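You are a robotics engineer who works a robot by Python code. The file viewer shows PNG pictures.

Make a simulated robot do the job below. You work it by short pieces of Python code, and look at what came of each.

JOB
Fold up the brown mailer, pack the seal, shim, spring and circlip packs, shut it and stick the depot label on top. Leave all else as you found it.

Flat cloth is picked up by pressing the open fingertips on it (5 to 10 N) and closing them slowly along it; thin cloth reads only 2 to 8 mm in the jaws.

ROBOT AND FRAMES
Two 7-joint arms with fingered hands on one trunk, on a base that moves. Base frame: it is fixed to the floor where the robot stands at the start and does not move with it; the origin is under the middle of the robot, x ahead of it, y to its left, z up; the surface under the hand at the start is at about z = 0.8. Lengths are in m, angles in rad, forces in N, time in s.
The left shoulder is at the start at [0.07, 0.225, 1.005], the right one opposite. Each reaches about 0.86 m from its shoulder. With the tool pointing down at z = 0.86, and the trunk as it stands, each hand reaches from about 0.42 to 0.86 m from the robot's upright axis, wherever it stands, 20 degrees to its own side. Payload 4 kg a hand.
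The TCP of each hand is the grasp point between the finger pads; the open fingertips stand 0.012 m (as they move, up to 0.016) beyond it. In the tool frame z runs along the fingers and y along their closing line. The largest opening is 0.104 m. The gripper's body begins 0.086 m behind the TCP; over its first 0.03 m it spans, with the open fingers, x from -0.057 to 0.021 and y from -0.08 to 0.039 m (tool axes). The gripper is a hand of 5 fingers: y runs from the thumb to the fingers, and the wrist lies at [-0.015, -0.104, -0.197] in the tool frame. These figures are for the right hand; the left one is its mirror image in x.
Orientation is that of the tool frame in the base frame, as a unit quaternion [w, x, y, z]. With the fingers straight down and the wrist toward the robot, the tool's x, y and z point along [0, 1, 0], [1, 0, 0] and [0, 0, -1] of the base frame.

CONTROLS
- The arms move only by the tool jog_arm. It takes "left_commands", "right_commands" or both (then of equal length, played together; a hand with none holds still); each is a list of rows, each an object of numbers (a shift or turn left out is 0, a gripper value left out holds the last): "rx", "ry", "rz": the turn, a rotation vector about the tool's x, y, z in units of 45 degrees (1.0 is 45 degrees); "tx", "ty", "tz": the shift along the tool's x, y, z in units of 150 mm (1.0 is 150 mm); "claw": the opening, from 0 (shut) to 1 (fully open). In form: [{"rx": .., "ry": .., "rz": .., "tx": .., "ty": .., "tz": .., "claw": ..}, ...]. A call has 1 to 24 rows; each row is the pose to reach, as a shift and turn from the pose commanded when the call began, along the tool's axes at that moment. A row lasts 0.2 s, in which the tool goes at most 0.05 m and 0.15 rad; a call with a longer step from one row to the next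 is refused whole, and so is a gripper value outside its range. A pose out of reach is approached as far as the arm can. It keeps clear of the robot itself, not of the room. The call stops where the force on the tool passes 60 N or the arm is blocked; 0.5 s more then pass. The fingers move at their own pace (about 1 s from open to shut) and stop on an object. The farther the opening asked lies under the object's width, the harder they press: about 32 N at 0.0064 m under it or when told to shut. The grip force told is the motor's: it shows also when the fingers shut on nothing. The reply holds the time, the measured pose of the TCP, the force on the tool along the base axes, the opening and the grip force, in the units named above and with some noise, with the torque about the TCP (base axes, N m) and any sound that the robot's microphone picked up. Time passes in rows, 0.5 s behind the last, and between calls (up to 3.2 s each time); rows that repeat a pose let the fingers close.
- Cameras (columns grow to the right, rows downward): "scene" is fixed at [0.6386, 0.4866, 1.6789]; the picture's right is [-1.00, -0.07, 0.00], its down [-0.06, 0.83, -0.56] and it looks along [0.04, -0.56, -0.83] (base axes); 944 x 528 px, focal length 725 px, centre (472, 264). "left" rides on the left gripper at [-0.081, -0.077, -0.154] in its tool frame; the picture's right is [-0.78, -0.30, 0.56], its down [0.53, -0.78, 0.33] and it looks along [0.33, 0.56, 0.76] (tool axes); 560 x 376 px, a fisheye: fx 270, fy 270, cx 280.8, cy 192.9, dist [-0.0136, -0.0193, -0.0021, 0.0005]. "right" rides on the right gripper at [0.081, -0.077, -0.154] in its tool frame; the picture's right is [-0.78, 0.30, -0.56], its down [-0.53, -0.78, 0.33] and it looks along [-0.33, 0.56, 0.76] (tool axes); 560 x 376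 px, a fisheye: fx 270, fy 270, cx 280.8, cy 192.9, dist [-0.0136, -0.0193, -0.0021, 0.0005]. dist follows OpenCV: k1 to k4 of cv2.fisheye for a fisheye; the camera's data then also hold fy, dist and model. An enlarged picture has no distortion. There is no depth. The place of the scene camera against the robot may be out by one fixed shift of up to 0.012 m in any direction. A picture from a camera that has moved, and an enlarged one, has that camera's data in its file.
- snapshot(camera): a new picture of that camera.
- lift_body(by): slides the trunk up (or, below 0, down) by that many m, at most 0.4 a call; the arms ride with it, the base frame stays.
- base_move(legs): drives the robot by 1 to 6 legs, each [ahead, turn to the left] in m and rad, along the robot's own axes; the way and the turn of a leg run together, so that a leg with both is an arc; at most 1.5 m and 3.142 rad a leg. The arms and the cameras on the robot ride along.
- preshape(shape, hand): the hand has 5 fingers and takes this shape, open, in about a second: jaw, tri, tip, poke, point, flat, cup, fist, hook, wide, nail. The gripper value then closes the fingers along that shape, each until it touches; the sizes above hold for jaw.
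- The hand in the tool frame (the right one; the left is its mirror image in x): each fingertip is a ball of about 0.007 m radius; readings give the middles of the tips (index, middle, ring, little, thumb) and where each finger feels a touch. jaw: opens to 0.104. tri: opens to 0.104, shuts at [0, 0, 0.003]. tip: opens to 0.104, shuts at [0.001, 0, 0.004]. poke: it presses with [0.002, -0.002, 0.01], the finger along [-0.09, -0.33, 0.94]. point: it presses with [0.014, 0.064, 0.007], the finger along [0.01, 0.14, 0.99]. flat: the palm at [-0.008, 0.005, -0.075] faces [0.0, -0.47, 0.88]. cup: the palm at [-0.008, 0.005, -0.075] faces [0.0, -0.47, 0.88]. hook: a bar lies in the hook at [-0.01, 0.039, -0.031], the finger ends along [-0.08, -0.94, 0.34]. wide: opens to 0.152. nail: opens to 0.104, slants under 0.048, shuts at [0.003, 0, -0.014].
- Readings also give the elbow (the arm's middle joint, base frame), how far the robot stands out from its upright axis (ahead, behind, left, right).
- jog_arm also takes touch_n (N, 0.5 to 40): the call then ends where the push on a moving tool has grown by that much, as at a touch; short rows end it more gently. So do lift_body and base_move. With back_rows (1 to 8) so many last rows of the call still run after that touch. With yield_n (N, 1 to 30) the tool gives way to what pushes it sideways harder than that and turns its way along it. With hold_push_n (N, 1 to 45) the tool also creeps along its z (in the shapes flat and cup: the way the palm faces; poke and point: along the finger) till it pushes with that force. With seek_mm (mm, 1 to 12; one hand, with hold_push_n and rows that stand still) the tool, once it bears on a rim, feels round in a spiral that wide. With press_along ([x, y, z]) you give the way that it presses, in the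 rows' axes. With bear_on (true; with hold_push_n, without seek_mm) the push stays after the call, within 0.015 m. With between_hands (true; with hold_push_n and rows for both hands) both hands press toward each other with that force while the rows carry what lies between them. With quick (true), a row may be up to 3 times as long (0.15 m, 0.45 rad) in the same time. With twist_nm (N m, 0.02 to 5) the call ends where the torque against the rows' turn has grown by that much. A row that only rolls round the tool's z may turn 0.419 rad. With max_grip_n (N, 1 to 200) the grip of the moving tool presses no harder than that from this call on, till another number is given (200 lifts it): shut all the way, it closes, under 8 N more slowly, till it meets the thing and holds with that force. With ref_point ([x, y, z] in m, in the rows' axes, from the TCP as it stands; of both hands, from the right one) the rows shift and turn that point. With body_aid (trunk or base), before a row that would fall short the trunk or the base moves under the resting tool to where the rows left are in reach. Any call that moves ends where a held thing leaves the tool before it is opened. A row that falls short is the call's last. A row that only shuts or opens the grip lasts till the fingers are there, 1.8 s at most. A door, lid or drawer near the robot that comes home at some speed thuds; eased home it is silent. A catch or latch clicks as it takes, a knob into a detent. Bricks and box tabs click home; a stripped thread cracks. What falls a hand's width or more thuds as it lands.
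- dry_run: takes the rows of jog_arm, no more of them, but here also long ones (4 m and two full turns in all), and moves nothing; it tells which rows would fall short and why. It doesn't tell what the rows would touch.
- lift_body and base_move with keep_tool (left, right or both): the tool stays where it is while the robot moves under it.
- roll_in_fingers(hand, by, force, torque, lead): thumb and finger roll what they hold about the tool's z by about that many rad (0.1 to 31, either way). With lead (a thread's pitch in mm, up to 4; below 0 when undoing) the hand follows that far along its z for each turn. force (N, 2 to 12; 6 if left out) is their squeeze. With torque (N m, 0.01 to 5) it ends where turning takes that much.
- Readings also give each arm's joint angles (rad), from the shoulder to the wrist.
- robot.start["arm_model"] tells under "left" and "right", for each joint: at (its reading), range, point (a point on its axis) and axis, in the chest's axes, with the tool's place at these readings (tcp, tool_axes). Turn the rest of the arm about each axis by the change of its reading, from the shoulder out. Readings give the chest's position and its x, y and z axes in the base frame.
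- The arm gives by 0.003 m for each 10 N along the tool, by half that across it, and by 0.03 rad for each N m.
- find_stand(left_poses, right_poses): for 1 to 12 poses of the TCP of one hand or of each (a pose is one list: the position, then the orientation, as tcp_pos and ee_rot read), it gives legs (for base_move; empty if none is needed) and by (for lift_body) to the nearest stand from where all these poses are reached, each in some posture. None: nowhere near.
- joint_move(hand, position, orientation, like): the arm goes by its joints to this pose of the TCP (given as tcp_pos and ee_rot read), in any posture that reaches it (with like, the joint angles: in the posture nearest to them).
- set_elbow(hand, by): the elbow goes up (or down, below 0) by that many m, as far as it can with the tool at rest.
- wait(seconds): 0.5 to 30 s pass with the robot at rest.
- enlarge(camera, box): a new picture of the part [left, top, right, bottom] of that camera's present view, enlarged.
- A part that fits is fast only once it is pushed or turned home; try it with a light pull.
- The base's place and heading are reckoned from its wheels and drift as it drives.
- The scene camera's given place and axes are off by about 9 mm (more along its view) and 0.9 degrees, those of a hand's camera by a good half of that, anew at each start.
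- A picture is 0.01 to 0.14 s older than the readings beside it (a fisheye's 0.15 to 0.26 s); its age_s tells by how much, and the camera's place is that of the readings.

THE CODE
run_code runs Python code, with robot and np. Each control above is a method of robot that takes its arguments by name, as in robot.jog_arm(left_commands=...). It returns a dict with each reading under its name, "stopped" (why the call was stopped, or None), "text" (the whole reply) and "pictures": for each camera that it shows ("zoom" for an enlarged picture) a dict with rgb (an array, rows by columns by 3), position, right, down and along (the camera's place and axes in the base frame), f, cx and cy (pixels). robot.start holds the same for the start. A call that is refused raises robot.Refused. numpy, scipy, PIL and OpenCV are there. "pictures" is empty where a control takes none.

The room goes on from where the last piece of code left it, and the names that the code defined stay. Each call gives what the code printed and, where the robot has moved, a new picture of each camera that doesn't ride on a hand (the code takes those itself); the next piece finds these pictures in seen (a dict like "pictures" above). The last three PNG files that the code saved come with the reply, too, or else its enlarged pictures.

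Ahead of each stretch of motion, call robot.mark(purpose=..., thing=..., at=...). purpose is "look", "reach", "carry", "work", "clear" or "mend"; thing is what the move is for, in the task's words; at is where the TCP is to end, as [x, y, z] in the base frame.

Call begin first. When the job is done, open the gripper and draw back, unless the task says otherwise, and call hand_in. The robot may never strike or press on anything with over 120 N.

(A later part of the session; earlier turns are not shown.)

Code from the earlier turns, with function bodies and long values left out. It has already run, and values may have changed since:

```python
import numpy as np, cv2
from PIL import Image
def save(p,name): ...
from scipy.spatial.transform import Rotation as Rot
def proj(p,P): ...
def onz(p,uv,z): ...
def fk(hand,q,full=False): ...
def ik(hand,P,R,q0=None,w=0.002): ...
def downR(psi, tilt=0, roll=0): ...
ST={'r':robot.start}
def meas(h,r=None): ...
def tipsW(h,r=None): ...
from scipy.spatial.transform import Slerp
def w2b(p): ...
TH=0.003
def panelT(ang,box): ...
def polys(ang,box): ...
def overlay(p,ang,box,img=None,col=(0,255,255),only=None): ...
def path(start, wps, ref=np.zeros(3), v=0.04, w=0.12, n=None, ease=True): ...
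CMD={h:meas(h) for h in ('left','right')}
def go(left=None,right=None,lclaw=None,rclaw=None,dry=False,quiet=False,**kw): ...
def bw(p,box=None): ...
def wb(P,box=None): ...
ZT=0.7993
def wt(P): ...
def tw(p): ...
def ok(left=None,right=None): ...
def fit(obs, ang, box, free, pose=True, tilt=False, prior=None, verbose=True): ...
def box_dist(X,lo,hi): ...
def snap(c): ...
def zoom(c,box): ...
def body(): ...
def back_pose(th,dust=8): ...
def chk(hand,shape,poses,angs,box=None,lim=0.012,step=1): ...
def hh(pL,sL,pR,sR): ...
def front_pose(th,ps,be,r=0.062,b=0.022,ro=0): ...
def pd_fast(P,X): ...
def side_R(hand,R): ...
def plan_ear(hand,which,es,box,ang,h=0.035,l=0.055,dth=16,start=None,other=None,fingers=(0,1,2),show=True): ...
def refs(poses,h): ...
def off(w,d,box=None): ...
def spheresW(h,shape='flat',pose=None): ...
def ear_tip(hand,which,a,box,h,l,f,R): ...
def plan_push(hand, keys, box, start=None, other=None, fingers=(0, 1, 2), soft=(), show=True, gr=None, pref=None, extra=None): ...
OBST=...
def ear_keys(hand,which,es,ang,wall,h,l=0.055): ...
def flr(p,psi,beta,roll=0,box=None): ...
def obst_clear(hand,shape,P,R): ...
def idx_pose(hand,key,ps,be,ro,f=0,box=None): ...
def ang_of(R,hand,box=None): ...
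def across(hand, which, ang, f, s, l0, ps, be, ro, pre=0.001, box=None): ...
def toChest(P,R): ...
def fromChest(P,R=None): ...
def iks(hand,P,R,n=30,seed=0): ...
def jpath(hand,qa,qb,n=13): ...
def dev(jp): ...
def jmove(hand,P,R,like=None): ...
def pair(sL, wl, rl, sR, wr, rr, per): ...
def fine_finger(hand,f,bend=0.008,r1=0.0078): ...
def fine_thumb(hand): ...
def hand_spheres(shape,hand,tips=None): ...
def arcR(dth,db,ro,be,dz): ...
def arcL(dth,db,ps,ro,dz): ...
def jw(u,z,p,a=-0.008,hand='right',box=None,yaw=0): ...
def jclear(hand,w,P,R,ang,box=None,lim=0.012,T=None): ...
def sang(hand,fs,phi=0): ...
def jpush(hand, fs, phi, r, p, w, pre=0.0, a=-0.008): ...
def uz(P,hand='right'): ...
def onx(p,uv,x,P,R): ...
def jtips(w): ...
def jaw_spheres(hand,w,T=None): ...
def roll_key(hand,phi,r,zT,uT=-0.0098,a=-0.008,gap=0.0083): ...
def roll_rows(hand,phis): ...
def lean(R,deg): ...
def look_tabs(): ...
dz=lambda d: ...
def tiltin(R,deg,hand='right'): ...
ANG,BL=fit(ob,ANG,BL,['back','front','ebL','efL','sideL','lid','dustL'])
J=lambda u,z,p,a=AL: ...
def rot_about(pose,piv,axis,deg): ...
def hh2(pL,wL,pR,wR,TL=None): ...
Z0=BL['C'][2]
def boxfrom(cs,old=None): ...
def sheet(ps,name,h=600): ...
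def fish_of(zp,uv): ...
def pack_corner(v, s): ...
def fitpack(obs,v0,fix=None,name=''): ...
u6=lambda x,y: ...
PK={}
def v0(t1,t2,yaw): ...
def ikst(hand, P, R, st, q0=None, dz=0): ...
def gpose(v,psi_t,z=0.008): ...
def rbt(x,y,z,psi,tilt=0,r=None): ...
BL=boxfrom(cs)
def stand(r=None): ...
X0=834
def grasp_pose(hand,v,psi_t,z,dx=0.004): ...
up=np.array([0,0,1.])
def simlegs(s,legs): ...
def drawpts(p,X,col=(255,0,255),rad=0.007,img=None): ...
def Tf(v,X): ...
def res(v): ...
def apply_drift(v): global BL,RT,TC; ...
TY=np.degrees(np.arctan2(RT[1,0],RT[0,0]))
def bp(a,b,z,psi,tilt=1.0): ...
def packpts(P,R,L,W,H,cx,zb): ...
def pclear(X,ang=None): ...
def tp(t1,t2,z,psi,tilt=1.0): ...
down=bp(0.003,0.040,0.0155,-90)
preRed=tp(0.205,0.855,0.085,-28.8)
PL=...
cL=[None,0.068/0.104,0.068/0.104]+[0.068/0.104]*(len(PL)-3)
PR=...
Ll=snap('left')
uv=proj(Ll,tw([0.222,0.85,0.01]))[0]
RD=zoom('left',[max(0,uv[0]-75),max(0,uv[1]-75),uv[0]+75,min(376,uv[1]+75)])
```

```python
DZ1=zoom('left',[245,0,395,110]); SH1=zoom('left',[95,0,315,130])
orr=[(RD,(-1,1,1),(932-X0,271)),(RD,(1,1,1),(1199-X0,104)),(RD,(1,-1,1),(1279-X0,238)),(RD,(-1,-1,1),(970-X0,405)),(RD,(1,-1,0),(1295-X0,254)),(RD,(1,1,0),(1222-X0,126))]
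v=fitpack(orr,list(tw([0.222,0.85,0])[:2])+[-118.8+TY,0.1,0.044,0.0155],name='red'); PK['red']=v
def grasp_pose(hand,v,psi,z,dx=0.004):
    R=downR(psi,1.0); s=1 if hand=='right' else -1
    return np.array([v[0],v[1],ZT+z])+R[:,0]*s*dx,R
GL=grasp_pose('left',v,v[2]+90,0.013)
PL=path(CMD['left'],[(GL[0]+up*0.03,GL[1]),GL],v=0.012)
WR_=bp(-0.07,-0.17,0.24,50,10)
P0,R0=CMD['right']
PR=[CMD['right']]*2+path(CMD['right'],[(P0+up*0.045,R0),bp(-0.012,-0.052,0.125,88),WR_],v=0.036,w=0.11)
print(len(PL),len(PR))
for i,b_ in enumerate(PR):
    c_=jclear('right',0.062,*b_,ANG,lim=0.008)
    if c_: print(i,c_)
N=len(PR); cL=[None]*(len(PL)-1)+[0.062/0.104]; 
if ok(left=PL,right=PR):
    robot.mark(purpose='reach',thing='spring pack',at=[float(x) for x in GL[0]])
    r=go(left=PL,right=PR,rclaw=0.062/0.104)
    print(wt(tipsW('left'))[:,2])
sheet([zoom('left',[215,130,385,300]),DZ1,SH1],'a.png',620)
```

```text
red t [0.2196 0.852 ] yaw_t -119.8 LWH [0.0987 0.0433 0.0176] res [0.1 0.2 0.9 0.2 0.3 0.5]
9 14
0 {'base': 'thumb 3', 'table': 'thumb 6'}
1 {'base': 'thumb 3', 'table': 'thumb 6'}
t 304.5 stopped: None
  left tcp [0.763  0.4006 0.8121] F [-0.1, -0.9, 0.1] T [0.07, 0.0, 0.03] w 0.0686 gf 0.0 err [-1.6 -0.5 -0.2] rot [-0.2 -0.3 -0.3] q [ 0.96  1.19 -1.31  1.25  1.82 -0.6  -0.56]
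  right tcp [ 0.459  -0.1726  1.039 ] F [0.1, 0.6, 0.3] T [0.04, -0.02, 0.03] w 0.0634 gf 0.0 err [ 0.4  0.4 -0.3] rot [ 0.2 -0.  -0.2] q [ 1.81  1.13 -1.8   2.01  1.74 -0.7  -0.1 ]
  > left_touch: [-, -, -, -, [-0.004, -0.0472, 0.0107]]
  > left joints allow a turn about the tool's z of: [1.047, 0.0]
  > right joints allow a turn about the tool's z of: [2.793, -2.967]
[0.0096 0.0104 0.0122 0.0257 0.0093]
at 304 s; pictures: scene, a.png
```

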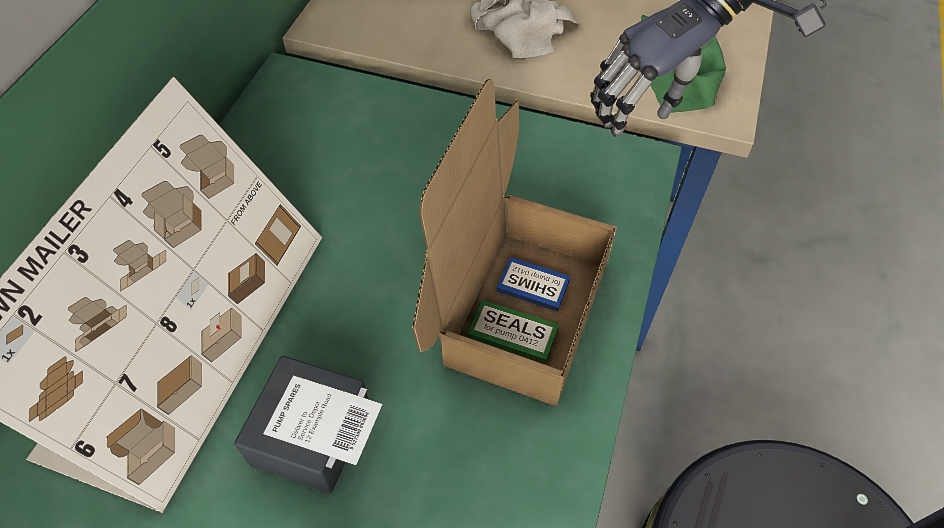

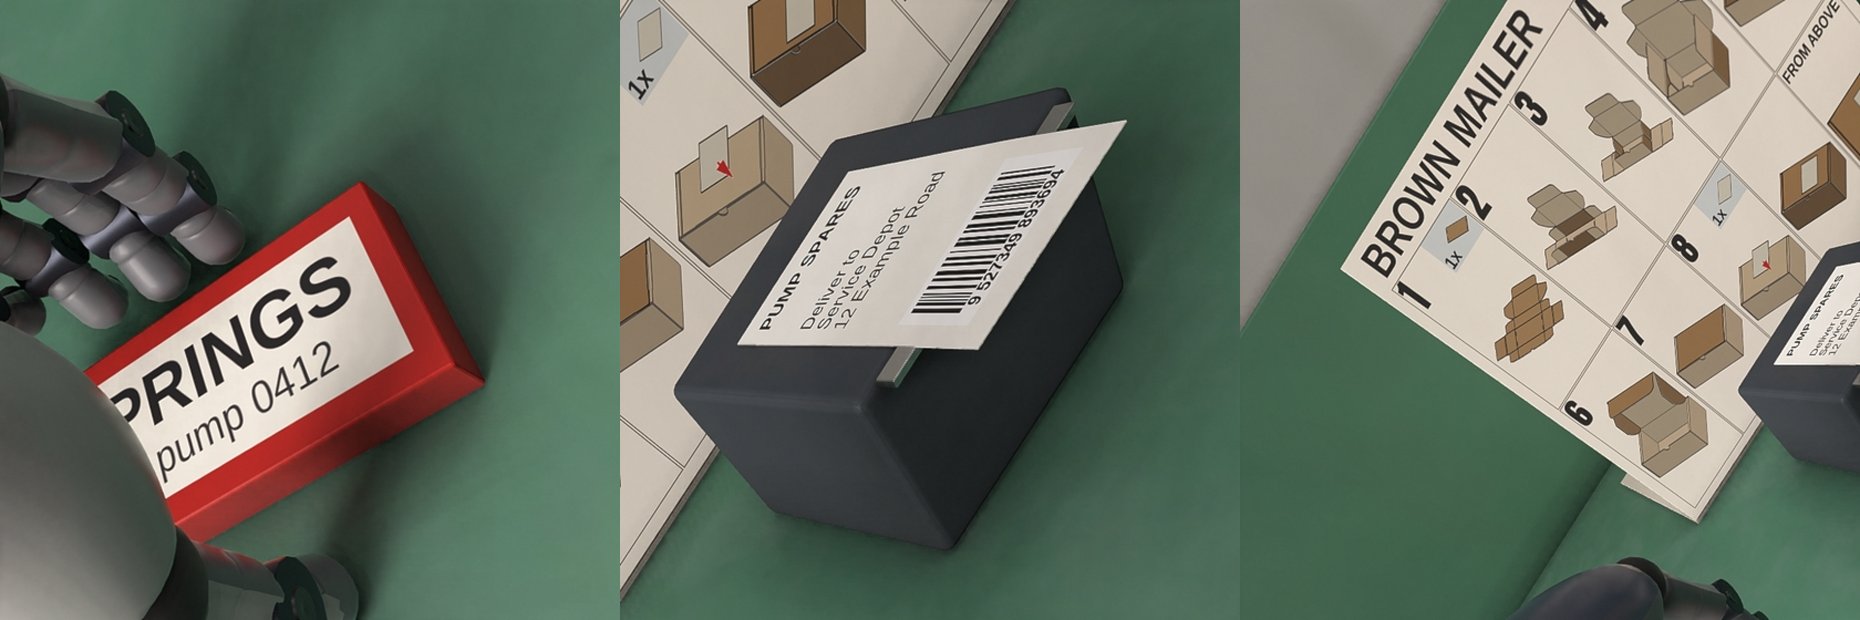

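```python
pz=zoom('scene',[455,240,595,375]); save(pz,'b.png')
r=go(left=[CMD['left']]*4,lclaw=0.025/0.104,max_grip_n=14)
if 0.03<r['left_grip_width']<0.048:
    P0,R0=CMD['left']
    PL=path(CMD['left'],[(P0+up*0.03+[-0.004,0,0],R0),tp(0.16,0.74,0.125,-48),bp(-0.03,0.20,0.155,-78),bp(-0.005,0.055,0.125,-89),bp(0.003,0.040,0.075,-90),bp(0.003,0.040,0.0325,-90)],v=0.036,w=0.11)
    bad=0
    for i,(P,R) in enumerate(PL):
        c_=jclear('left',0.044,P,R,ANG,lim=0.006); X=packpts(P,R,0.099,0.044,0.017,0.004,0.0128); d_=pclear(X); e_=min(box_dist(X,*OBST[k]).min() for k in (0,1))
        if c_ or d_ or e_<0.03: print(i,c_,d_,round(e_,3))
    print(len(PL),ok(left=PL))
```

```text
t 306.2 stopped: None
  left tcp [0.7632 0.4004 0.8122] F [0.1, 0.0, 1.0] T [0.0, 0.0, 0.02] w 0.0369 gf 14.1 err [-1.4 -0.7 -0.1] rot [-0.3 -0.3 -0.3] q [ 0.96  1.19 -1.31  1.25  1.82 -0.6  -0.57]
  > left_mean force: [-0.16, 0.09, 0.91]
  > left_touch: [[-0.0057, 0.0197, 0.0042], [0.0111, 0.0193, 0.0038], [0.0262, 0.0182, -0.0002], -, [-0.0015, -0.0252, 0.0032]]
  > right_mean force: [0.01, -0.16, -0.08]
  > left joints allow a turn about the tool's z of: [1.047, 0.0]
21 True
at 306 s; pictures: scene, b.png
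```

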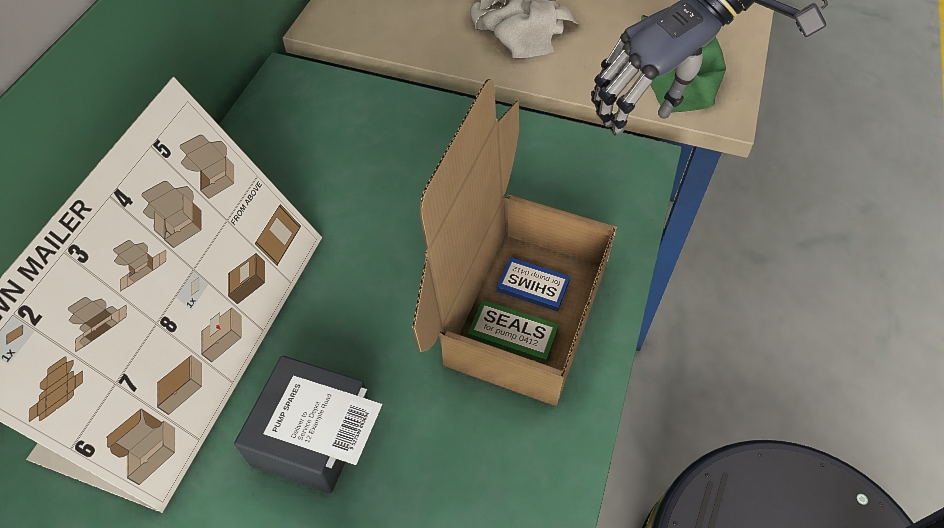

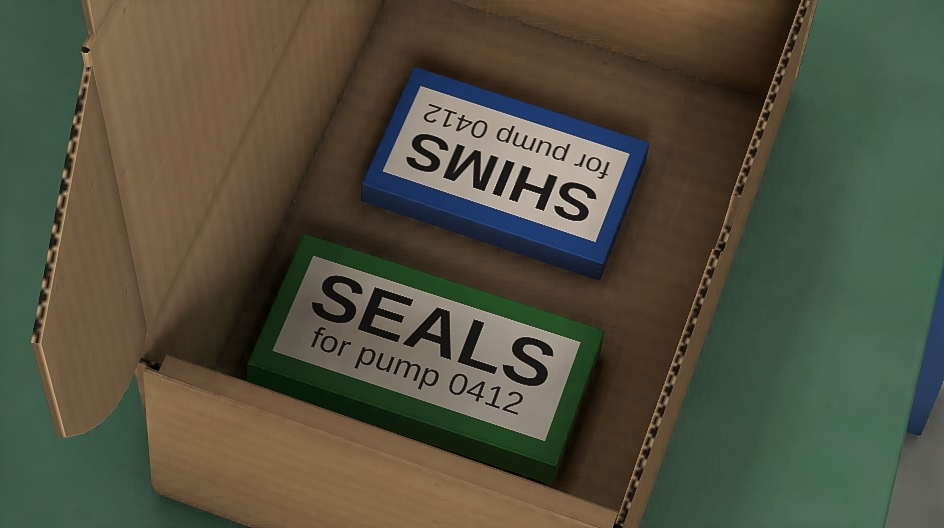

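```python
gq=np.array([wb(onz(pz,uv,Z0+0.0166),BL) for uv in ((304,235),(605,330),(560,467),(247,365))]); bq=np.array([wb(onz(pz,uv,Z0+0.0148),BL) for uv in ((415,68),(649,142),(603,265),(361,184))])
print(gq.round(4),gq.mean(0),bq.round(4),bq.mean(0))
gc=gq.mean(0); bc=bq.mean(0)
P0,R0=CMD['left']
PL=path(CMD['left'],[(P0+up*0.03+[-0.004,0,0],R0),tp(0.16,0.74,0.125,-48),bp(-0.03,0.20,0.155,-78),bp(-0.005,0.055,0.125,-89),bp(0.003,gc[1]-0.002,0.075,-90),bp(0.003,gc[1]-0.002,0.031,-90)],v=0.034,w=0.11)
robot.mark(purpose='carry',thing='spring pack',at=[float(x) for x in PL[-1][0]])
r=go(left=PL); print(wb(meas('left')[0],BL))
sheet([zoom('left',[200,100,420,330])],'a.png',700)
```

```text
[[ 0.0632  0.0153  0.0166]
 [-0.0466  0.013   0.0166]
 [-0.0485  0.0684  0.0166]
 [ 0.0626  0.0707  0.0166]] [0.0077 0.0419 0.0166] [[ 0.0515 -0.0674  0.0148]
 [-0.0377 -0.0677  0.0148]
 [-0.038  -0.0126  0.0148]
 [ 0.0523 -0.013   0.0148]] [ 0.007  -0.0402  0.0148]
t 310.9 stopped: None
  left tcp [0.5945 0.0028 0.8318] F [0.9, 0.3, -0.2] T [-0.01, 0.02, -0.02] w 0.0369 gf 13.9 err [ 0.  -0.   1.5] rot [-0.4  0.2  0.1] q [ 1.14  0.47 -1.38  1.28  1.72 -0.98 -0.9 ]
  > left_touch: [[-0.0061, 0.0205, 0.0036], [0.0116, 0.0197, 0.0039], [0.0278, 0.0186, -0.0008], -, [0.0002, -0.0254, 0.0031]]
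  > left joints allow a turn about the tool's z of: [1.222, -3.84]
[0.003  0.0398 0.0325]
at 311 s; pictures: scene, a.png
```

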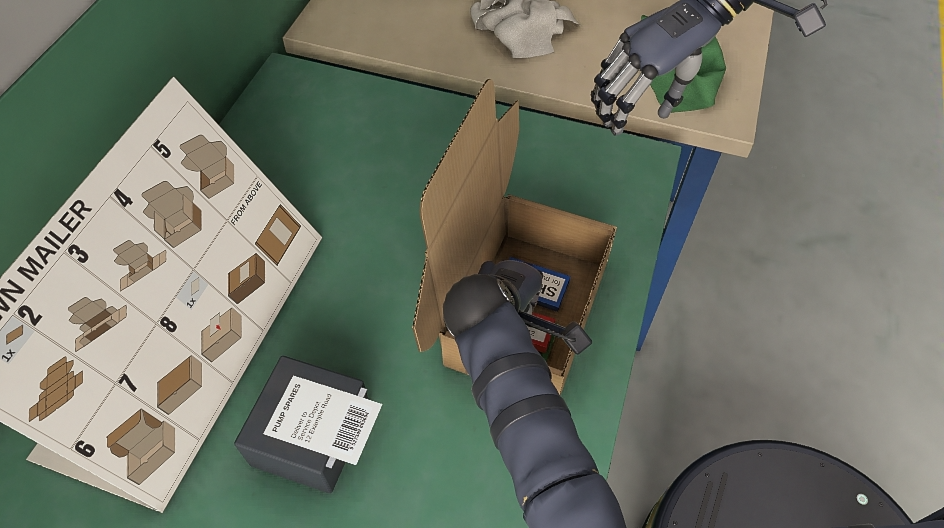

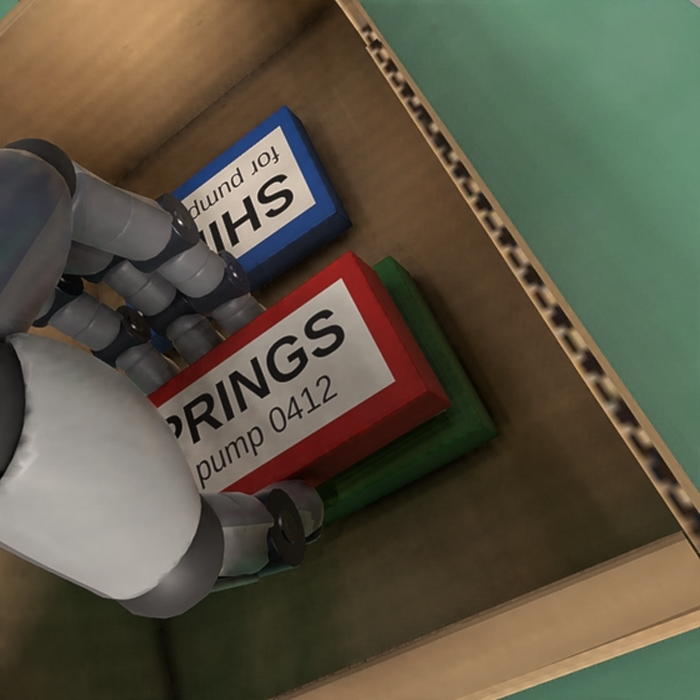

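```python
P0,R0=CMD['left']; down=(P0-up*0.0027,R0)
preY=tp(0.078,1.09,0.08,63.7)
PL=[down]*3+path(down,[bp(0.001,0.040,0.07,-90),bp(-0.015,0.055,0.125,-88),bp(-0.05,0.22,0.155,-52),tp(0.09,0.88,0.14,10),preY],v=0.046,w=0.14)
cL=[None]+[0.058/0.104]*9+[0.072/0.104]*(len(PL)-10)
for i,a_ in enumerate(PL):
    c_=jclear('left',0.06,*a_,ANG,lim=0.008)
    if c_: print(i,c_)
print(len(PL))
if ok(left=PL):
    robot.mark(purpose='reach',thing='circlip pack',at=[float(x) for x in PL[-1][0]])
    r=go(left=PL,lclaw=cL)
    Ll=snap('left'); uv=proj(Ll,tw([0.085,1.10,0.01]))[0]; YD=zoom('left',[max(0,uv[0]-75),max(0,uv[1]-75),uv[0]+75,min(376,uv[1]+75)]); sheet([Ll,YD],'a.png',560)
```

```text
29
t 318.5 stopped: None
  left tcp [0.6918 0.6707 0.8794] F [0.1, -0.1, 0.4] T [-0.01, 0.01, 0.04] w 0.0718 gf 0.0 err [-0.2  0.3  0.1] rot [0.2 0.2 0. ] q [ 1.05  1.62 -1.45  1.54  0.88 -1.01  1.5 ]
  > left joints allow a turn about the tool's z of: [0.698, -1.745]
at 319 s; pictures: scene, a.png
```

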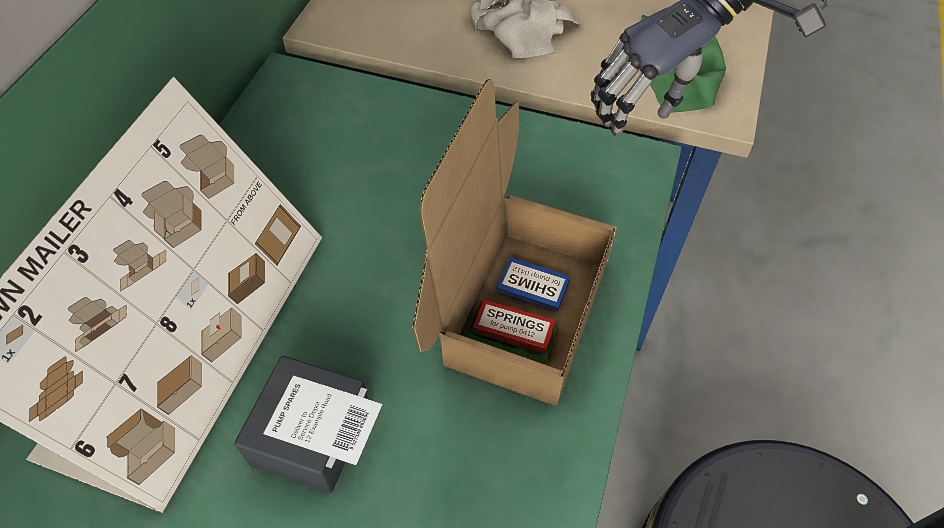

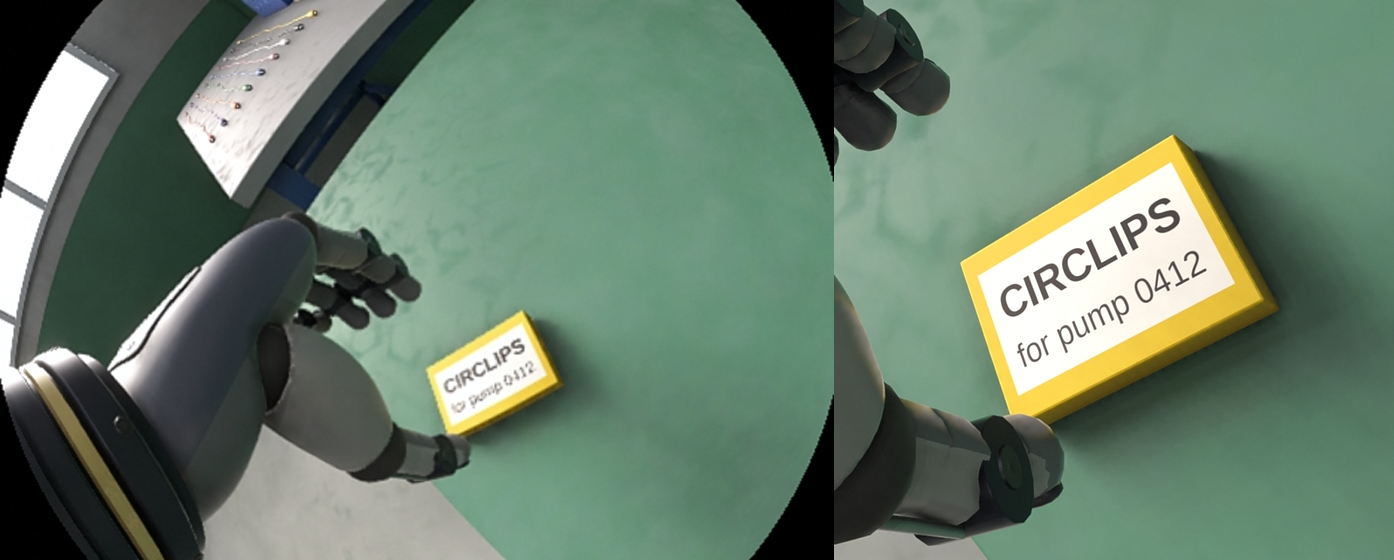

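```python
oy=[(YD,(-1,1,1),(960-X0,262)),(YD,(1,1,1),(1172-X0,134)),(YD,(1,-1,1),(1265-X0,299)),(YD,(1,-1,0),(1278-X0,310)),(YD,(1,1,0),(1191-X0,151))]
v=fitpack(oy,list(tw([0.085,1.10,0])[:2])+[-26.3+TY,0.074,0.0495,0.0133],fix=[0.074,0.0497,0.0135],name='yellow'); PK['yellow']=v
GL=grasp_pose('left',v,v[2]+90,0.0128); GL=(GL[0]-GL[1][:,1]*0.0015,GL[1])
PL=path(CMD['left'],[(GL[0]+up*0.028,GL[1]),GL],v=0.014); n=len(PL); PL=PL+[GL]*5
if ok(left=PL):
    robot.mark(purpose='reach',thing='circlip pack',at=[float(x) for x in GL[0]])
    r=go(left=PL,lclaw=[None]*(n+1)+[0.03/0.104]*4,max_grip_n=14)
    print(wt(tipsW('left'))[:,2])
sheet([zoom('left',[215,130,385,300])],'a.png',620)
```

```text
yellow t [0.0811 1.0914] yaw_t -27.2 LWH [0.0741 0.0497 0.0136] res [0.7 0.4 0.6 0.3 0.5]
t 321.8 stopped: None
  left tcp [0.6975 0.667  0.8113] F [0.3, 0.1, 3.7] T [-0.04, 0.11, -0.01] w 0.0427 gf 13.9 err [ 0.2 -0.3 -0.8] rot [0.1 0.2 0. ] q [ 0.95  1.51 -1.51  1.43  0.81 -0.89  1.62]
  > left_mean force: [-0.13, -0.1, 2.44]
  > left_touch: [[-0.0059, 0.0241, 0.0042], [0.0108, 0.0238, 0.0039], [0.0264, 0.0228, 0.0006], -, [-0.0012, -0.0275, 0.0056]]
  > right_mean force: [0.11, -0.04, 0.09]
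  > left joints allow a turn about the tool's z of: [0.524, -1.571]
[0.0085 0.0087 0.0121 0.0251 0.0088]
at 322 s; pictures: scene, a.png
```

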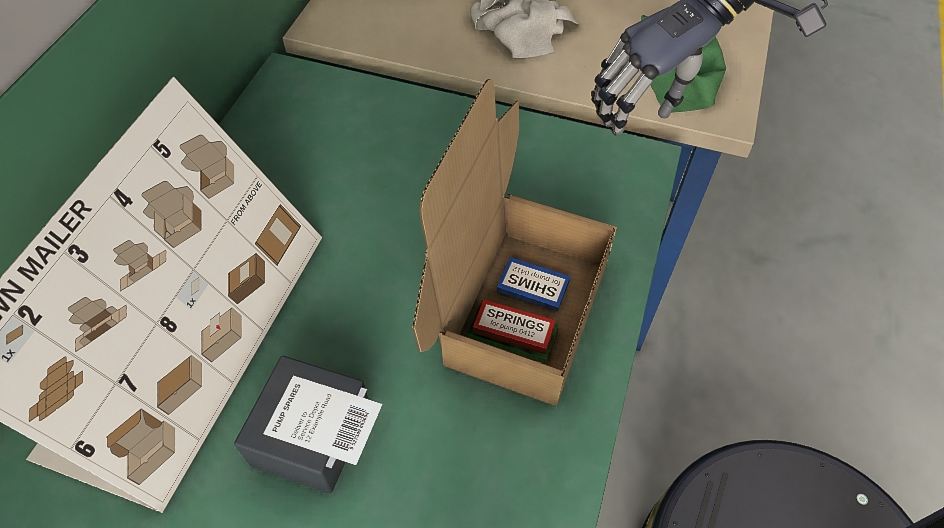

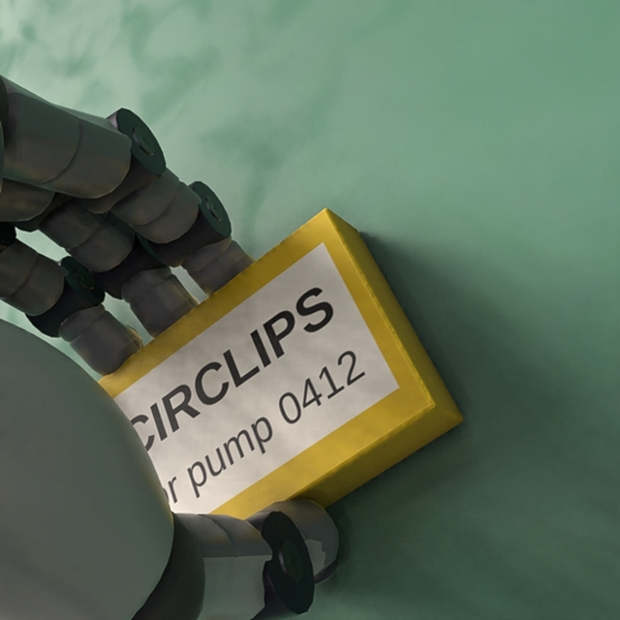

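```python
P0,R0=CMD['left']
PL=path(CMD['left'],[(P0+up*0.035+[-0.002,-0.004,0],R0),tp(0.09,0.88,0.135,15),bp(-0.05,0.20,0.16,-52),bp(-0.008,-0.02,0.13,-88),bp(0.002,-0.042,0.075,-90),bp(0.002,-0.042,0.0272,-90)],v=0.042,w=0.135)
for i,(P,R) in enumerate(PL):
    c_=jclear('left',0.05,P,R,ANG,lim=0.008); X=packpts(P,R,0.074,0.05,0.0135,0.004,0.012); d_=pclear(X)
    if c_ or d_: print(i,c_,d_)
print(len(PL),min(int(hh2(a_,0.05,CMD['right'],0.062).split()[-1]) for a_ in PL))
if ok(left=PL):
    robot.mark(purpose='carry',thing='circlip pack',at=[float(x) for x in PL[-1][0]])
    r=go(left=PL); print(wb(meas('left')[0],BL))
    sheet([zoom('left',[200,100,420,330]),snap('right')],'a.png',600)
```

```text
0 {'table': 'thumb 6'} {}
29 {} {'base': 12}
30 84
t 328.5 stopped: None
  left tcp [ 0.5682 -0.0736  0.8269] F [-0.2, 0.2, 0.4] T [-0.01, -0.03, -0.02] w 0.0416 gf 14.2 err [0.7 0.9 0.4] rot [-0.1 -0.3 -0.1] q [ 1.16  0.26 -1.42  1.14  1.66 -0.94 -0.82]
  > left_touch: [[-0.0061, 0.024, 0.0046], [0.0112, 0.0231, 0.0044], [0.0264, 0.0216, 0.0001], -, [0.0004, -0.026, 0.0026]]
  > left joints allow a turn about the tool's z of: [0.698, -2.269]
[ 0.0023 -0.041   0.0276]
at 329 s; pictures: scene, a.png
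```

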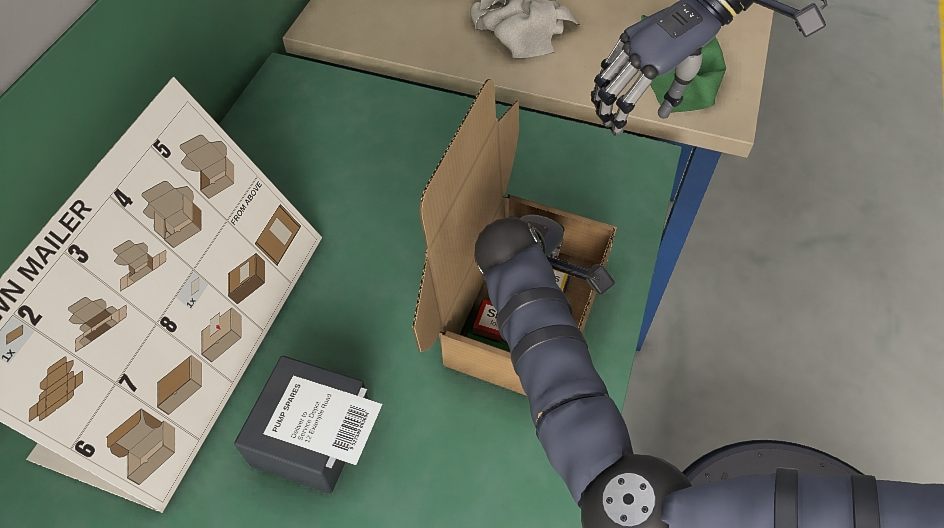

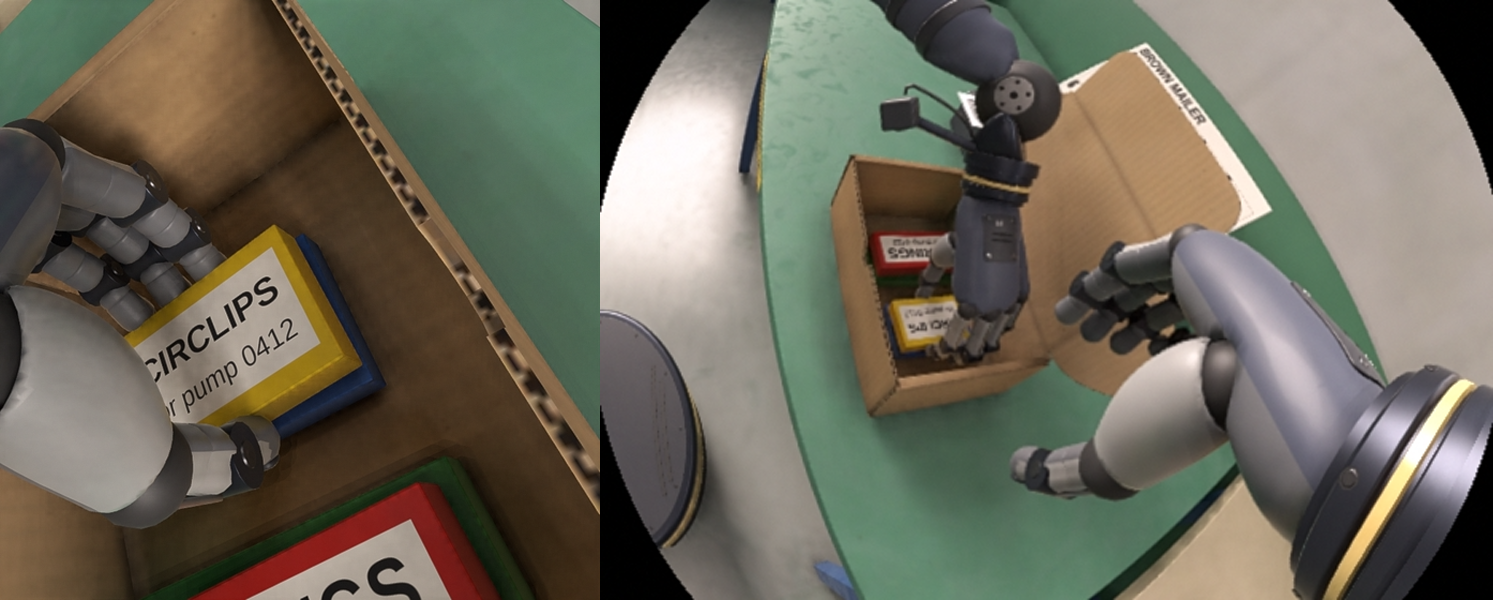

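```python
LZ1=zoom('scene',[405,70,545,220]); LZ2=zoom('scene',[385,185,505,365])
Image.fromarray(overlay(LZ1,ANG,BL,only=['lid','tuck','dustR','dustL'])).save('a.png'); Image.fromarray(overlay(LZ2,ANG,BL,only=['lid','tuck','dustR','dustL'])).save('b.png')
Rr=snap('right'); RZ=zoom('right',[250,20,430,170]); Image.fromarray(overlay(RZ,ANG,BL,only=['lid','tuck','dustR','dustL'])).resize((840,840)).save('c.png')
```

```text
at 329 s; pictures: a.png, b.png, c.png
```

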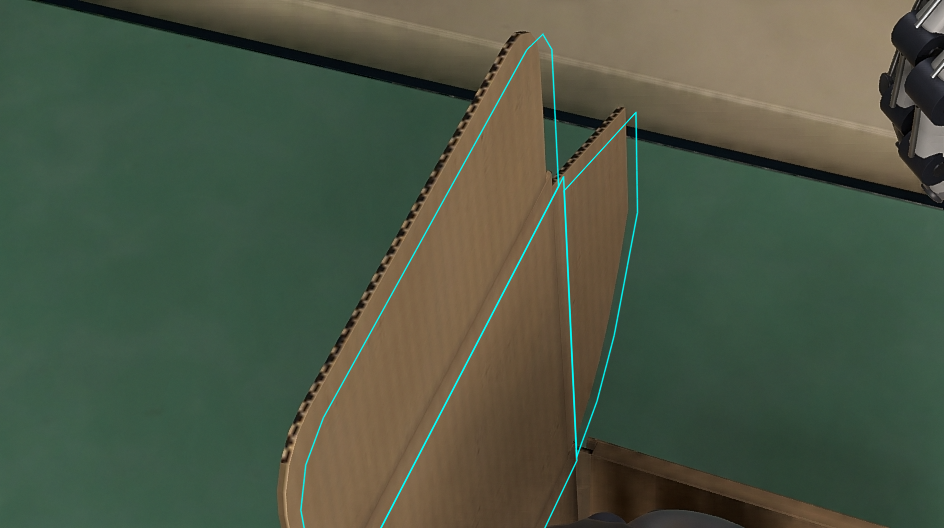

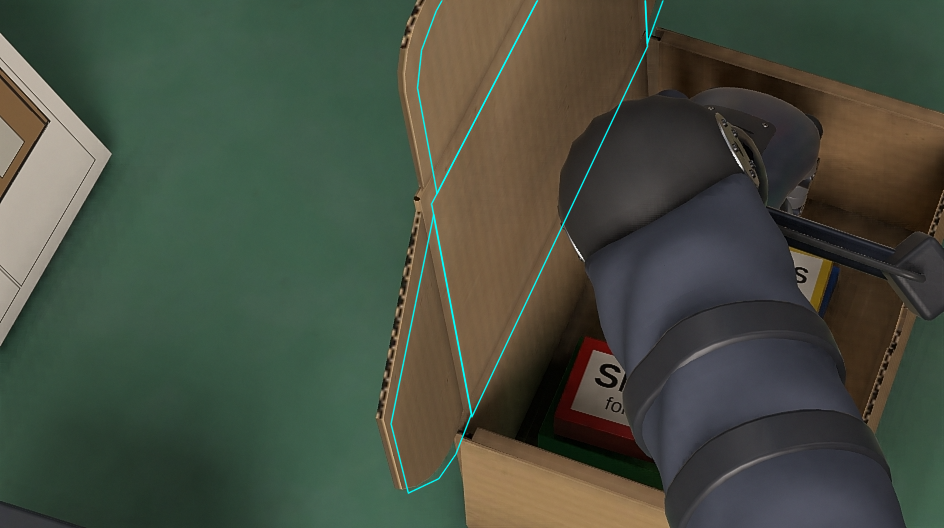

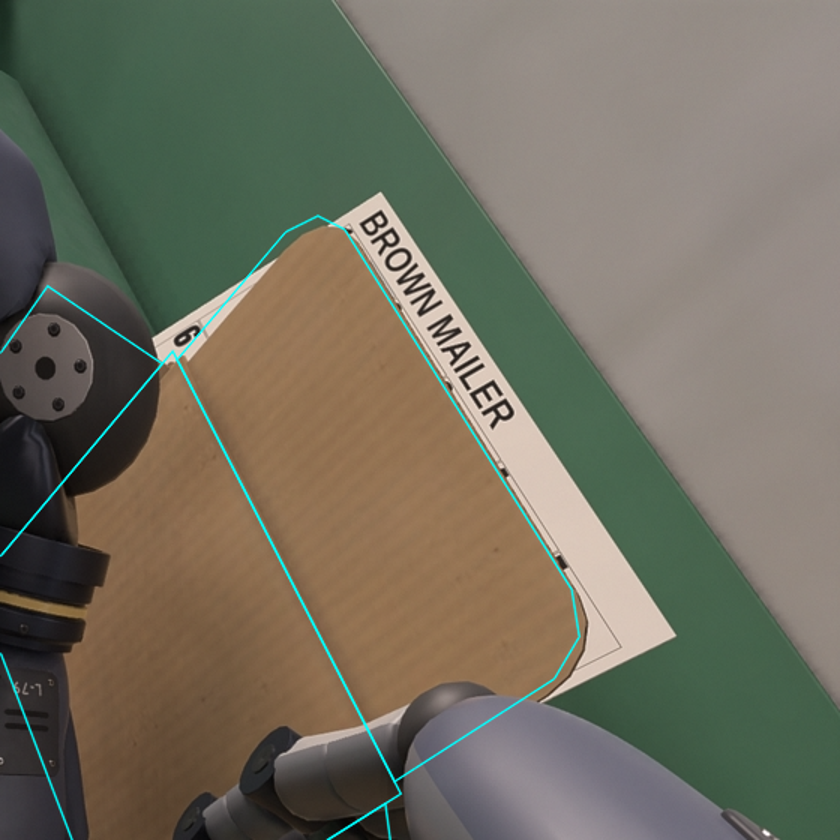

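```python
k_=1/0.996
obs=[(LZ1,'lid',(0.3113*k_,-0.1076*k_,0.0015),(549,173)),(LZ1,'dustR',(0.2779*k_,-0.1813*k_,0.0015),(622,108)),(LZ2,'lid',(0.3113*k_,0.1076*k_,0.0015),(417,195)),(LZ2,'dustL',(0.2779*k_,0.1813*k_,0.0015),(379,418)),(LZ2,'dustL',(0.2271*k_,0.1813*k_,0.0015),(402,488)),(LZ1,'tuck',(0.3884*k_,-0.0817*k_,0.0015),(505,48))]
A2,_=fit(obs,ANG,BL,['lid','dustL','dustR','tuck'],pose=False)
ANG.update({k:float(A2[k]) for k in ('lid','dustL','dustR','tuck')})
img=overlay(LZ1,ANG,BL,only=['lid','tuck','dustR','dustL']); Image.fromarray(img).save('a.png')
PC=np.array([0,0,0.0035])
def ppt(panel,x,y,ang,z=0.0015,box=None):
    Rp,t=panelT(ang,box or BL)[panel]; return Rp@np.array([x,y,z])+t
def flap_pt(hand,ang,s=0.108,d=0.053):
    sg=1 if hand=='left' else -1; return ppt('dustL' if sg>0 else 'dustR',0.16115+s,sg*(0.1076+d),ang)
def flap_R(hand,yaw,pitch):
    sg=1 if hand=='left' else -1; y_=np.radians(yaw); z=np.array([np.sin(y_),-sg*np.cos(y_),0]); y=np.array([np.cos(y_),sg*np.sin(y_),0]); R=np.c_[np.cross(y,z),y,z]
    return BL['R']@Rot.from_euler('y',pitch,degrees=True).as_matrix()@R
def fA(phi,lid,**k): return {**ANG,'dustL':phi,'dustR':phi,'lid':lid,**k}
keys=[(3,-6,45,0.016),(25,-4,46,0.004),(50,-2,50,0.002),(75,0,58,0.003),(98,3,66,0.005),(98,20,66,0.005),(98,38,66,0.005)]
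st=stand(); st[2]+=TY*-1-14.05; print(st)
for pitch in (20,32):
  qL=np.array(ST['r']['left_joint angles']); qR=np.array(ST['r']['right_joint angles'])
  for phi,lid,yaw,w in keys:
    A=fA(phi,lid,tuck=46); ps={}
    for h in ('left','right'):
        R=flap_R(h,yaw,pitch); ps[h]=(flap_pt(h,A)-R@PC,R)
    qL,eL,mL=ik('left',*toChest(*ps['left']),q0=qL); qR,eR,mR=ik('right',*toChest(*ps['right']),q0=qR)
    print(pitch,phi,lid,hh2(ps['left'],w,ps['right'],w),jclear('left',w,*ps['left'],A,lim=0.012),round(eL,4),qL.round(2),round(eR,4),qR.round(2))
```

```text
fit [-6.3557  9.0367 -0.4331  1.2058] ['lid', 'dustL', 'dustR', 'tuck'] res mm [0.5 0.4 1.7 0.5 0.8 0.9] table [0.1505 0.3802 0.    ]
[-0.4126  0.4511 -7.3462]
20 3 -6 thumb-thumb 284 {'dustL': 'ring -7'} 0.0154 [ 1.88  0.68 -2.57  1.94  2.86  0.97  0.89] 0.0049 [ 1.91  0.64 -2.57  1.84  2.86  0.81  0.9 ]
20 25 -4 thumb-thumb 283 {'dustL': 'ring -7'} 0.0175 [ 1.48  0.91 -2.04  2.02  2.86  1.04  0.44] 0.0075 [ 1.91  0.67 -2.57  1.94  2.86  0.89  0.86]
20 50 -2 thumb-thumb 255 {'dustL': 'ring -5'} 0.0088 [ 0.19  0.23 -0.35  2.12  2.86  1.09 -1.04] 0.0171 [ 1.79  0.74 -2.43  2.02  2.86  1.04  0.71]
20 75 0 wrist-wrist 175 {'dustL': 'middle -1'} 0.0 [ 0.2   0.14 -0.44  2.14  2.68  1.23 -1.01] 0.0001 [ 0.23  0.18 -0.39  2.1   2.86  1.13 -1.11]
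20 98 3 wrist-wrist 69 {'dustL': 'thumb -5'} 0.0 [ 0.21  0.04 -0.55  2.07  2.41  1.34 -0.93] 0.0 [ 0.23  0.09 -0.51  2.07  2.58  1.25 -1.  ]
20 98 20 wrist-wrist 69 {'dustL': 'thumb -3'} 0.0 [ 0.11  0.06 -0.59  2.12  2.35  1.32 -0.88] 0.0 [ 0.14  0.13 -0.54  2.13  2.53  1.22 -0.94]
20 98 38 wrist-wrist 69 {'dustL': 'thumb -2', 'efL': 'little 12', 'sideL': 'little 8', 'stripL': 'little 8', 'inL': 'little 9'} 0.0 [ 0.02  0.1  -0.62  2.12  2.29  1.27 -0.79] 0.0 [ 0.05  0.18 -0.58  2.13  2.46  1.17 -0.85]
32 3 -6 thumb-thumb 284 {'dustL': 'ring -6'} 0.0341 [ 1.93  0.74 -2.57  1.9   2.86  0.71  0.92] 0.0232 [ 1.95  0.68 -2.57  1.79  2.86  0.53  0.94]
32 25 -4 thumb-thumb 283 {'dustL': 'ring -7'} 0.0376 [ 1.92  0.77 -2.57  1.99  2.86  0.81  0.88] 0.027 [ 1.95  0.72 -2.57  1.89  2.86  0.62  0.89]
32 50 -2 thumb-thumb 255 {'dustL': 'ring -8'} 0.0482 [ 1.89  0.75 -2.57  2.08  2.86  0.98  0.86] 0.0373 [ 1.93  0.72 -2.57  1.99  2.86  0.79  0.86]
32 75 0 wrist-wrist 175 {'dustL': 'middle -2'} 0.0 [ 0.27 -0.04 -0.31  2.14  2.77  1.46 -1.28] 0.057 [ 1.88  0.67 -2.57  2.06  2.86  1.03  0.84]
32 98 3 wrist-wrist 69 {'dustL': 'thumb -3'} 0.0 [ 0.29 -0.08 -0.46  2.08  2.52  1.55 -1.16] 0.0 [ 0.31 -0.05 -0.4   2.07  2.68  1.47 -1.26]
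32 98 20 wrist-wrist 69 {'dustL': 'thumb -2'} 0.0 [ 0.19 -0.06 -0.5   2.14  2.48  1.52 -1.12] 0.0 [ 0.2  -0.02 -0.44  2.14  2.65  1.45 -1.22]
32 98 38 wrist-wrist 69 {'tuck': 'thumb 12', 'dustL': 'thumb -2'} 0.0 [ 0.08 -0.02 -0.54  2.15  2.44  1.46 -1.05] 0.0 [ 0.1   0.03 -0.47  2.16  2.62  1.38 -1.15]
at 329 s; pictures: a.png
```

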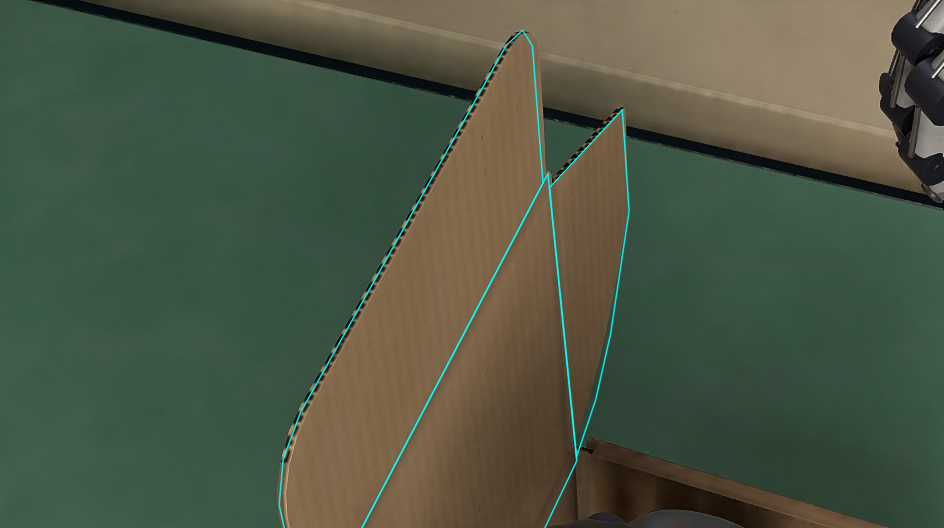

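```python
for pitch in (20,32):
  qL=np.array([0.6,0.5,-1,2,0,-1,2.0]); qR=qL.copy()
  for phi,lid,yaw,w in keys:
    A=fA(phi,lid,tuck=46); ps={}
    for h in ('left','right'):
        R=flap_R(h,yaw,pitch); ps[h]=(flap_pt(h,A)-R@PC,R)
    qL,eL,mL=ik('left',*toChest(*ps['left']),q0=qL); qR,eR,mR=ik('right',*toChest(*ps['right']),q0=qR)
    el=wb(fromChest(fk('left',qL,True)[2][3])[0],BL)
    print(pitch,phi,lid,round(eL,4),qL.round(2),round(eR,4),qR.round(2),el.round(2))
def tuck_pt(ang,d=0.057,b=0.0): return ppt('tuck',0.3113+d,b,ang)
qR=np.array(ST['r']['right_joint angles'])
for phi,lid,pitch,w in [(1,-6,42,0.014),(25,-4,45,0.004),(50,-2,50,0.002),(70,0,57,0.002),(90,0,66,0.004)]:
    A={**ANG,'tuck':phi,'lid':lid}; R=BL['R']@downR(0,pitch); P=tuck_pt(A,b=0.004)-R@PC
    qR,e,m=ik('right',*toChest(P,R),q0=qR); print(phi,jclear('right',w,P,R,A,lim=0.012),round(e,4),qR.round(2))
```

```text
20 3 -6 0.0 [ 0.28  0.24 -0.19  1.96  0.07 -0.97  1.86] 0.0 [ 0.36  0.31 -0.23  1.86  0.26 -0.9   1.77] [-0.37  0.32  0.09]
20 25 -4 0.0 [ 0.22  0.23 -0.21  2.05  0.01 -1.01  1.89] 0.0 [ 0.29  0.29 -0.21  1.95  0.21 -0.94  1.79] [-0.39  0.32  0.09]
20 50 -2 0.0 [ 0.18  0.19 -0.28  2.12 -0.17 -1.09  1.97] 0.0 [ 0.24  0.24 -0.25  2.05  0.03 -1.01  1.87] [-0.4   0.31  0.08]
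20 75 0 0.0 [ 0.18  0.11 -0.41  2.14 -0.47 -1.21  2.1 ] 0.0 [ 0.22  0.16 -0.37  2.1  -0.28 -1.13  2.01] [-0.4   0.28  0.08]
20 98 3 0.0 [ 0.21  0.03 -0.55  2.07 -0.73 -1.34  2.2 ] 0.0 [ 0.23  0.08 -0.5   2.07 -0.56 -1.24  2.13] [-0.4   0.25  0.08]
20 98 20 0.0 [ 0.1   0.04 -0.57  2.12 -0.8  -1.29  2.24] 0.0 [ 0.11  0.09 -0.51  2.13 -0.62 -1.19  2.15] [-0.43  0.25  0.07]
20 98 38 0.0 [-0.01  0.05 -0.58  2.12 -0.87 -1.22  2.31] 0.0 [-0.01  0.09 -0.51  2.13 -0.69 -1.1   2.2 ] [-0.47  0.26  0.07]
32 3 -6 0.0 [ 0.41  0.29 -0.23  1.95  0.19 -1.27  1.91] 0.0 [ 0.5   0.39 -0.32  1.84  0.37 -1.16  1.88] [-0.33  0.34  0.11]
32 25 -4 0.0 [ 0.36  0.28 -0.24  2.04  0.13 -1.32  1.93] 0.0 [ 0.43  0.35 -0.27  1.94  0.31 -1.23  1.87] [-0.35  0.33  0.11]
32 50 -2 0.0 [ 0.32  0.21 -0.29  2.12 -0.03 -1.4   1.96] 0.0 [ 0.38  0.29 -0.3   2.04  0.15 -1.32  1.91] [-0.36  0.31  0.1 ]
32 75 0 0.0 [ 0.31  0.09 -0.39  2.13 -0.32 -1.51  2.  ] 0.0 [ 0.36  0.17 -0.38  2.09 -0.13 -1.44  1.96] [-0.36  0.27  0.09]
32 98 3 0.0 [ 0.33 -0.02 -0.5   2.08 -0.58 -1.59  2.04] 0.0 [ 0.36  0.05 -0.48  2.07 -0.41 -1.53  2.  ] [-0.36  0.23  0.09]
32 98 20 0.0 [ 0.21 -0.02 -0.53  2.14 -0.64 -1.55  2.06] 0.0 [ 0.24  0.06 -0.49  2.14 -0.46 -1.49  2.  ] [-0.4   0.23  0.08]
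32 98 38 0.0 [ 0.09  0.   -0.55  2.15 -0.69 -1.48  2.11] 0.0 [ 0.12  0.07 -0.5   2.16 -0.51 -1.4   2.04] [-0.43  0.24  0.07]
1 {'tuck': 'little -5'} 0.0 [ 1.14  0.28 -1.15  1.76 -0.08 -1.36  1.16]
25 {'tuck': 'little -4'} 0.0 [ 0.92  0.21 -0.97  1.89 -0.28 -1.38  0.99]
50 {'tuck': 'index -0'} 0.0 [ 0.73  0.19 -0.93  1.98 -0.49 -1.31  0.94]
70 {'tuck': 'middle -1'} 0.0 [ 0.59  0.21 -0.95  2.   -0.72 -1.18  1.02]
90 {'tuck': 'thumb -2'} 0.0 [ 0.5   0.24 -0.99  1.93 -1.02 -1.05  1.24]
at 329 s; pictures: none, as the robot has not moved
```

```python
def flap_pose(hand,ang,yaw,gam,s=0.108,d=0.053,back=0.0):
    sg=1 if hand=='left' else -1; n='dustL' if sg>0 else 'dustR'; Rp,t=panelT(ang,BL)[n]
    ed=Rp@np.array([0,sg,0.]); en=-Rp[:,2]; es=Rp[:,0]; g=np.radians(gam); sig=np.radians(ang[n]-yaw)
    z0=-ed*np.cos(g)-es*np.sin(g); z=z0*np.cos(sig)-en*np.sin(sig); y=en*np.cos(sig)+z0*np.sin(sig); R=np.c_[np.cross(y,z),y,z]
    return flap_pt(hand,ang,s,d)-R@(PC+[0,0,back]),R
def tuck_pose(ang,pitch,d=0.057,b=0.004,back=0.0):
    R=BL['R']@downR(0,pitch); return tuck_pt(ang,d,b)-R@(PC+[0,0,back]),R
g=flap_pose('left',ANG,42,18); print((BL['R'].T@g[1]).round(2))
P0,R0=CMD['left']; down=(P0-up*0.0007,R0)
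preL=flap_pose('left',ANG,42,18,back=0.05)
Rmid=Slerp([0,1],Rot.from_matrix([R0,preL[1]]))
PL=[down]*3+path(down,[bp(0.0,-0.041,0.07,-90),bp(-0.015,-0.025,0.125,-87),(bw([-0.055,0.075,0.175],BL),Rmid(0.4).as_matrix()),(bw([-0.015,0.17,0.2],BL),Rmid(0.85).as_matrix()),preL],v=0.04,w=0.135)
cL=[None]+[0.062/0.104]*9+[0.042/0.104]*(len(PL)-10)
TP=tuck_pose(ANG,32); preT=tuck_pose(ANG,32,back=0.045)
PR=[CMD['right']]*9+path(CMD['right'],[(bw([-0.01,-0.06,0.335],BL),BL['R']@downR(15,26)),preT,TP],v=0.026,w=0.1)
cR=[None]*9+[0.042/0.104]*(len(PR)-9)
print(len(PL),len(PR))
for i in range(max(len(PL),len(PR))):
    a_=PL[min(i,len(PL)-1)]; b_=PR[min(i,len(PR)-1)]; wl=0.062 if i<10 else 0.042
    print(i,hh2(a_,wl,b_,0.045),jclear('left',wl,*a_,ANG,lim=0.012),jclear('right',0.042,*b_,ANG,lim=0.012))
print(ok(left=PL,right=PR))
```

```text
[[-0.15  0.76  0.63]
 [ 0.31  0.64 -0.7 ]
 [-0.94  0.08 -0.33]]
27 25
0 palm-index 141 {} {}
1 palm-index 141 {} {}
2 palm-index 141 {} {}
3 palm-index 137 {} {}
4 palm-index 127 {} {}
5 palm-index 112 {} {}
6 index-index 93 {} {}
7 index-index 91 {} {}
8 index-index 102 {} {}
9 index-index 112 {} {}
10 index-index 129 {} {}
11 index-index 140 {} {}
12 index-index 151 {} {}
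13 index-index 162 {} {}
14 index-index 172 {} {}
15 index-index 182 {} {}
16 index-index 192 {} {}
17 index-thumb 192 {} {}
18 cam-cam 183 {} {}
19 cam-cam 168 {} {}
20 cam-cam 155 {} {}
21 cam-cam 146 {} {}
22 cam-cam 135 {} {'tuck': 'middle 12'}
23 cam-cam 124 {} {'tuck': 'ring 11'}
24 cam-cam 119 {} {'tuck': 'little 9'}
25 cam-cam 116 {} {'tuck': 'little 9'}
26 cam-cam 115 {} {'tuck': 'little 9'}
True
at 329 s; pictures: scene
```

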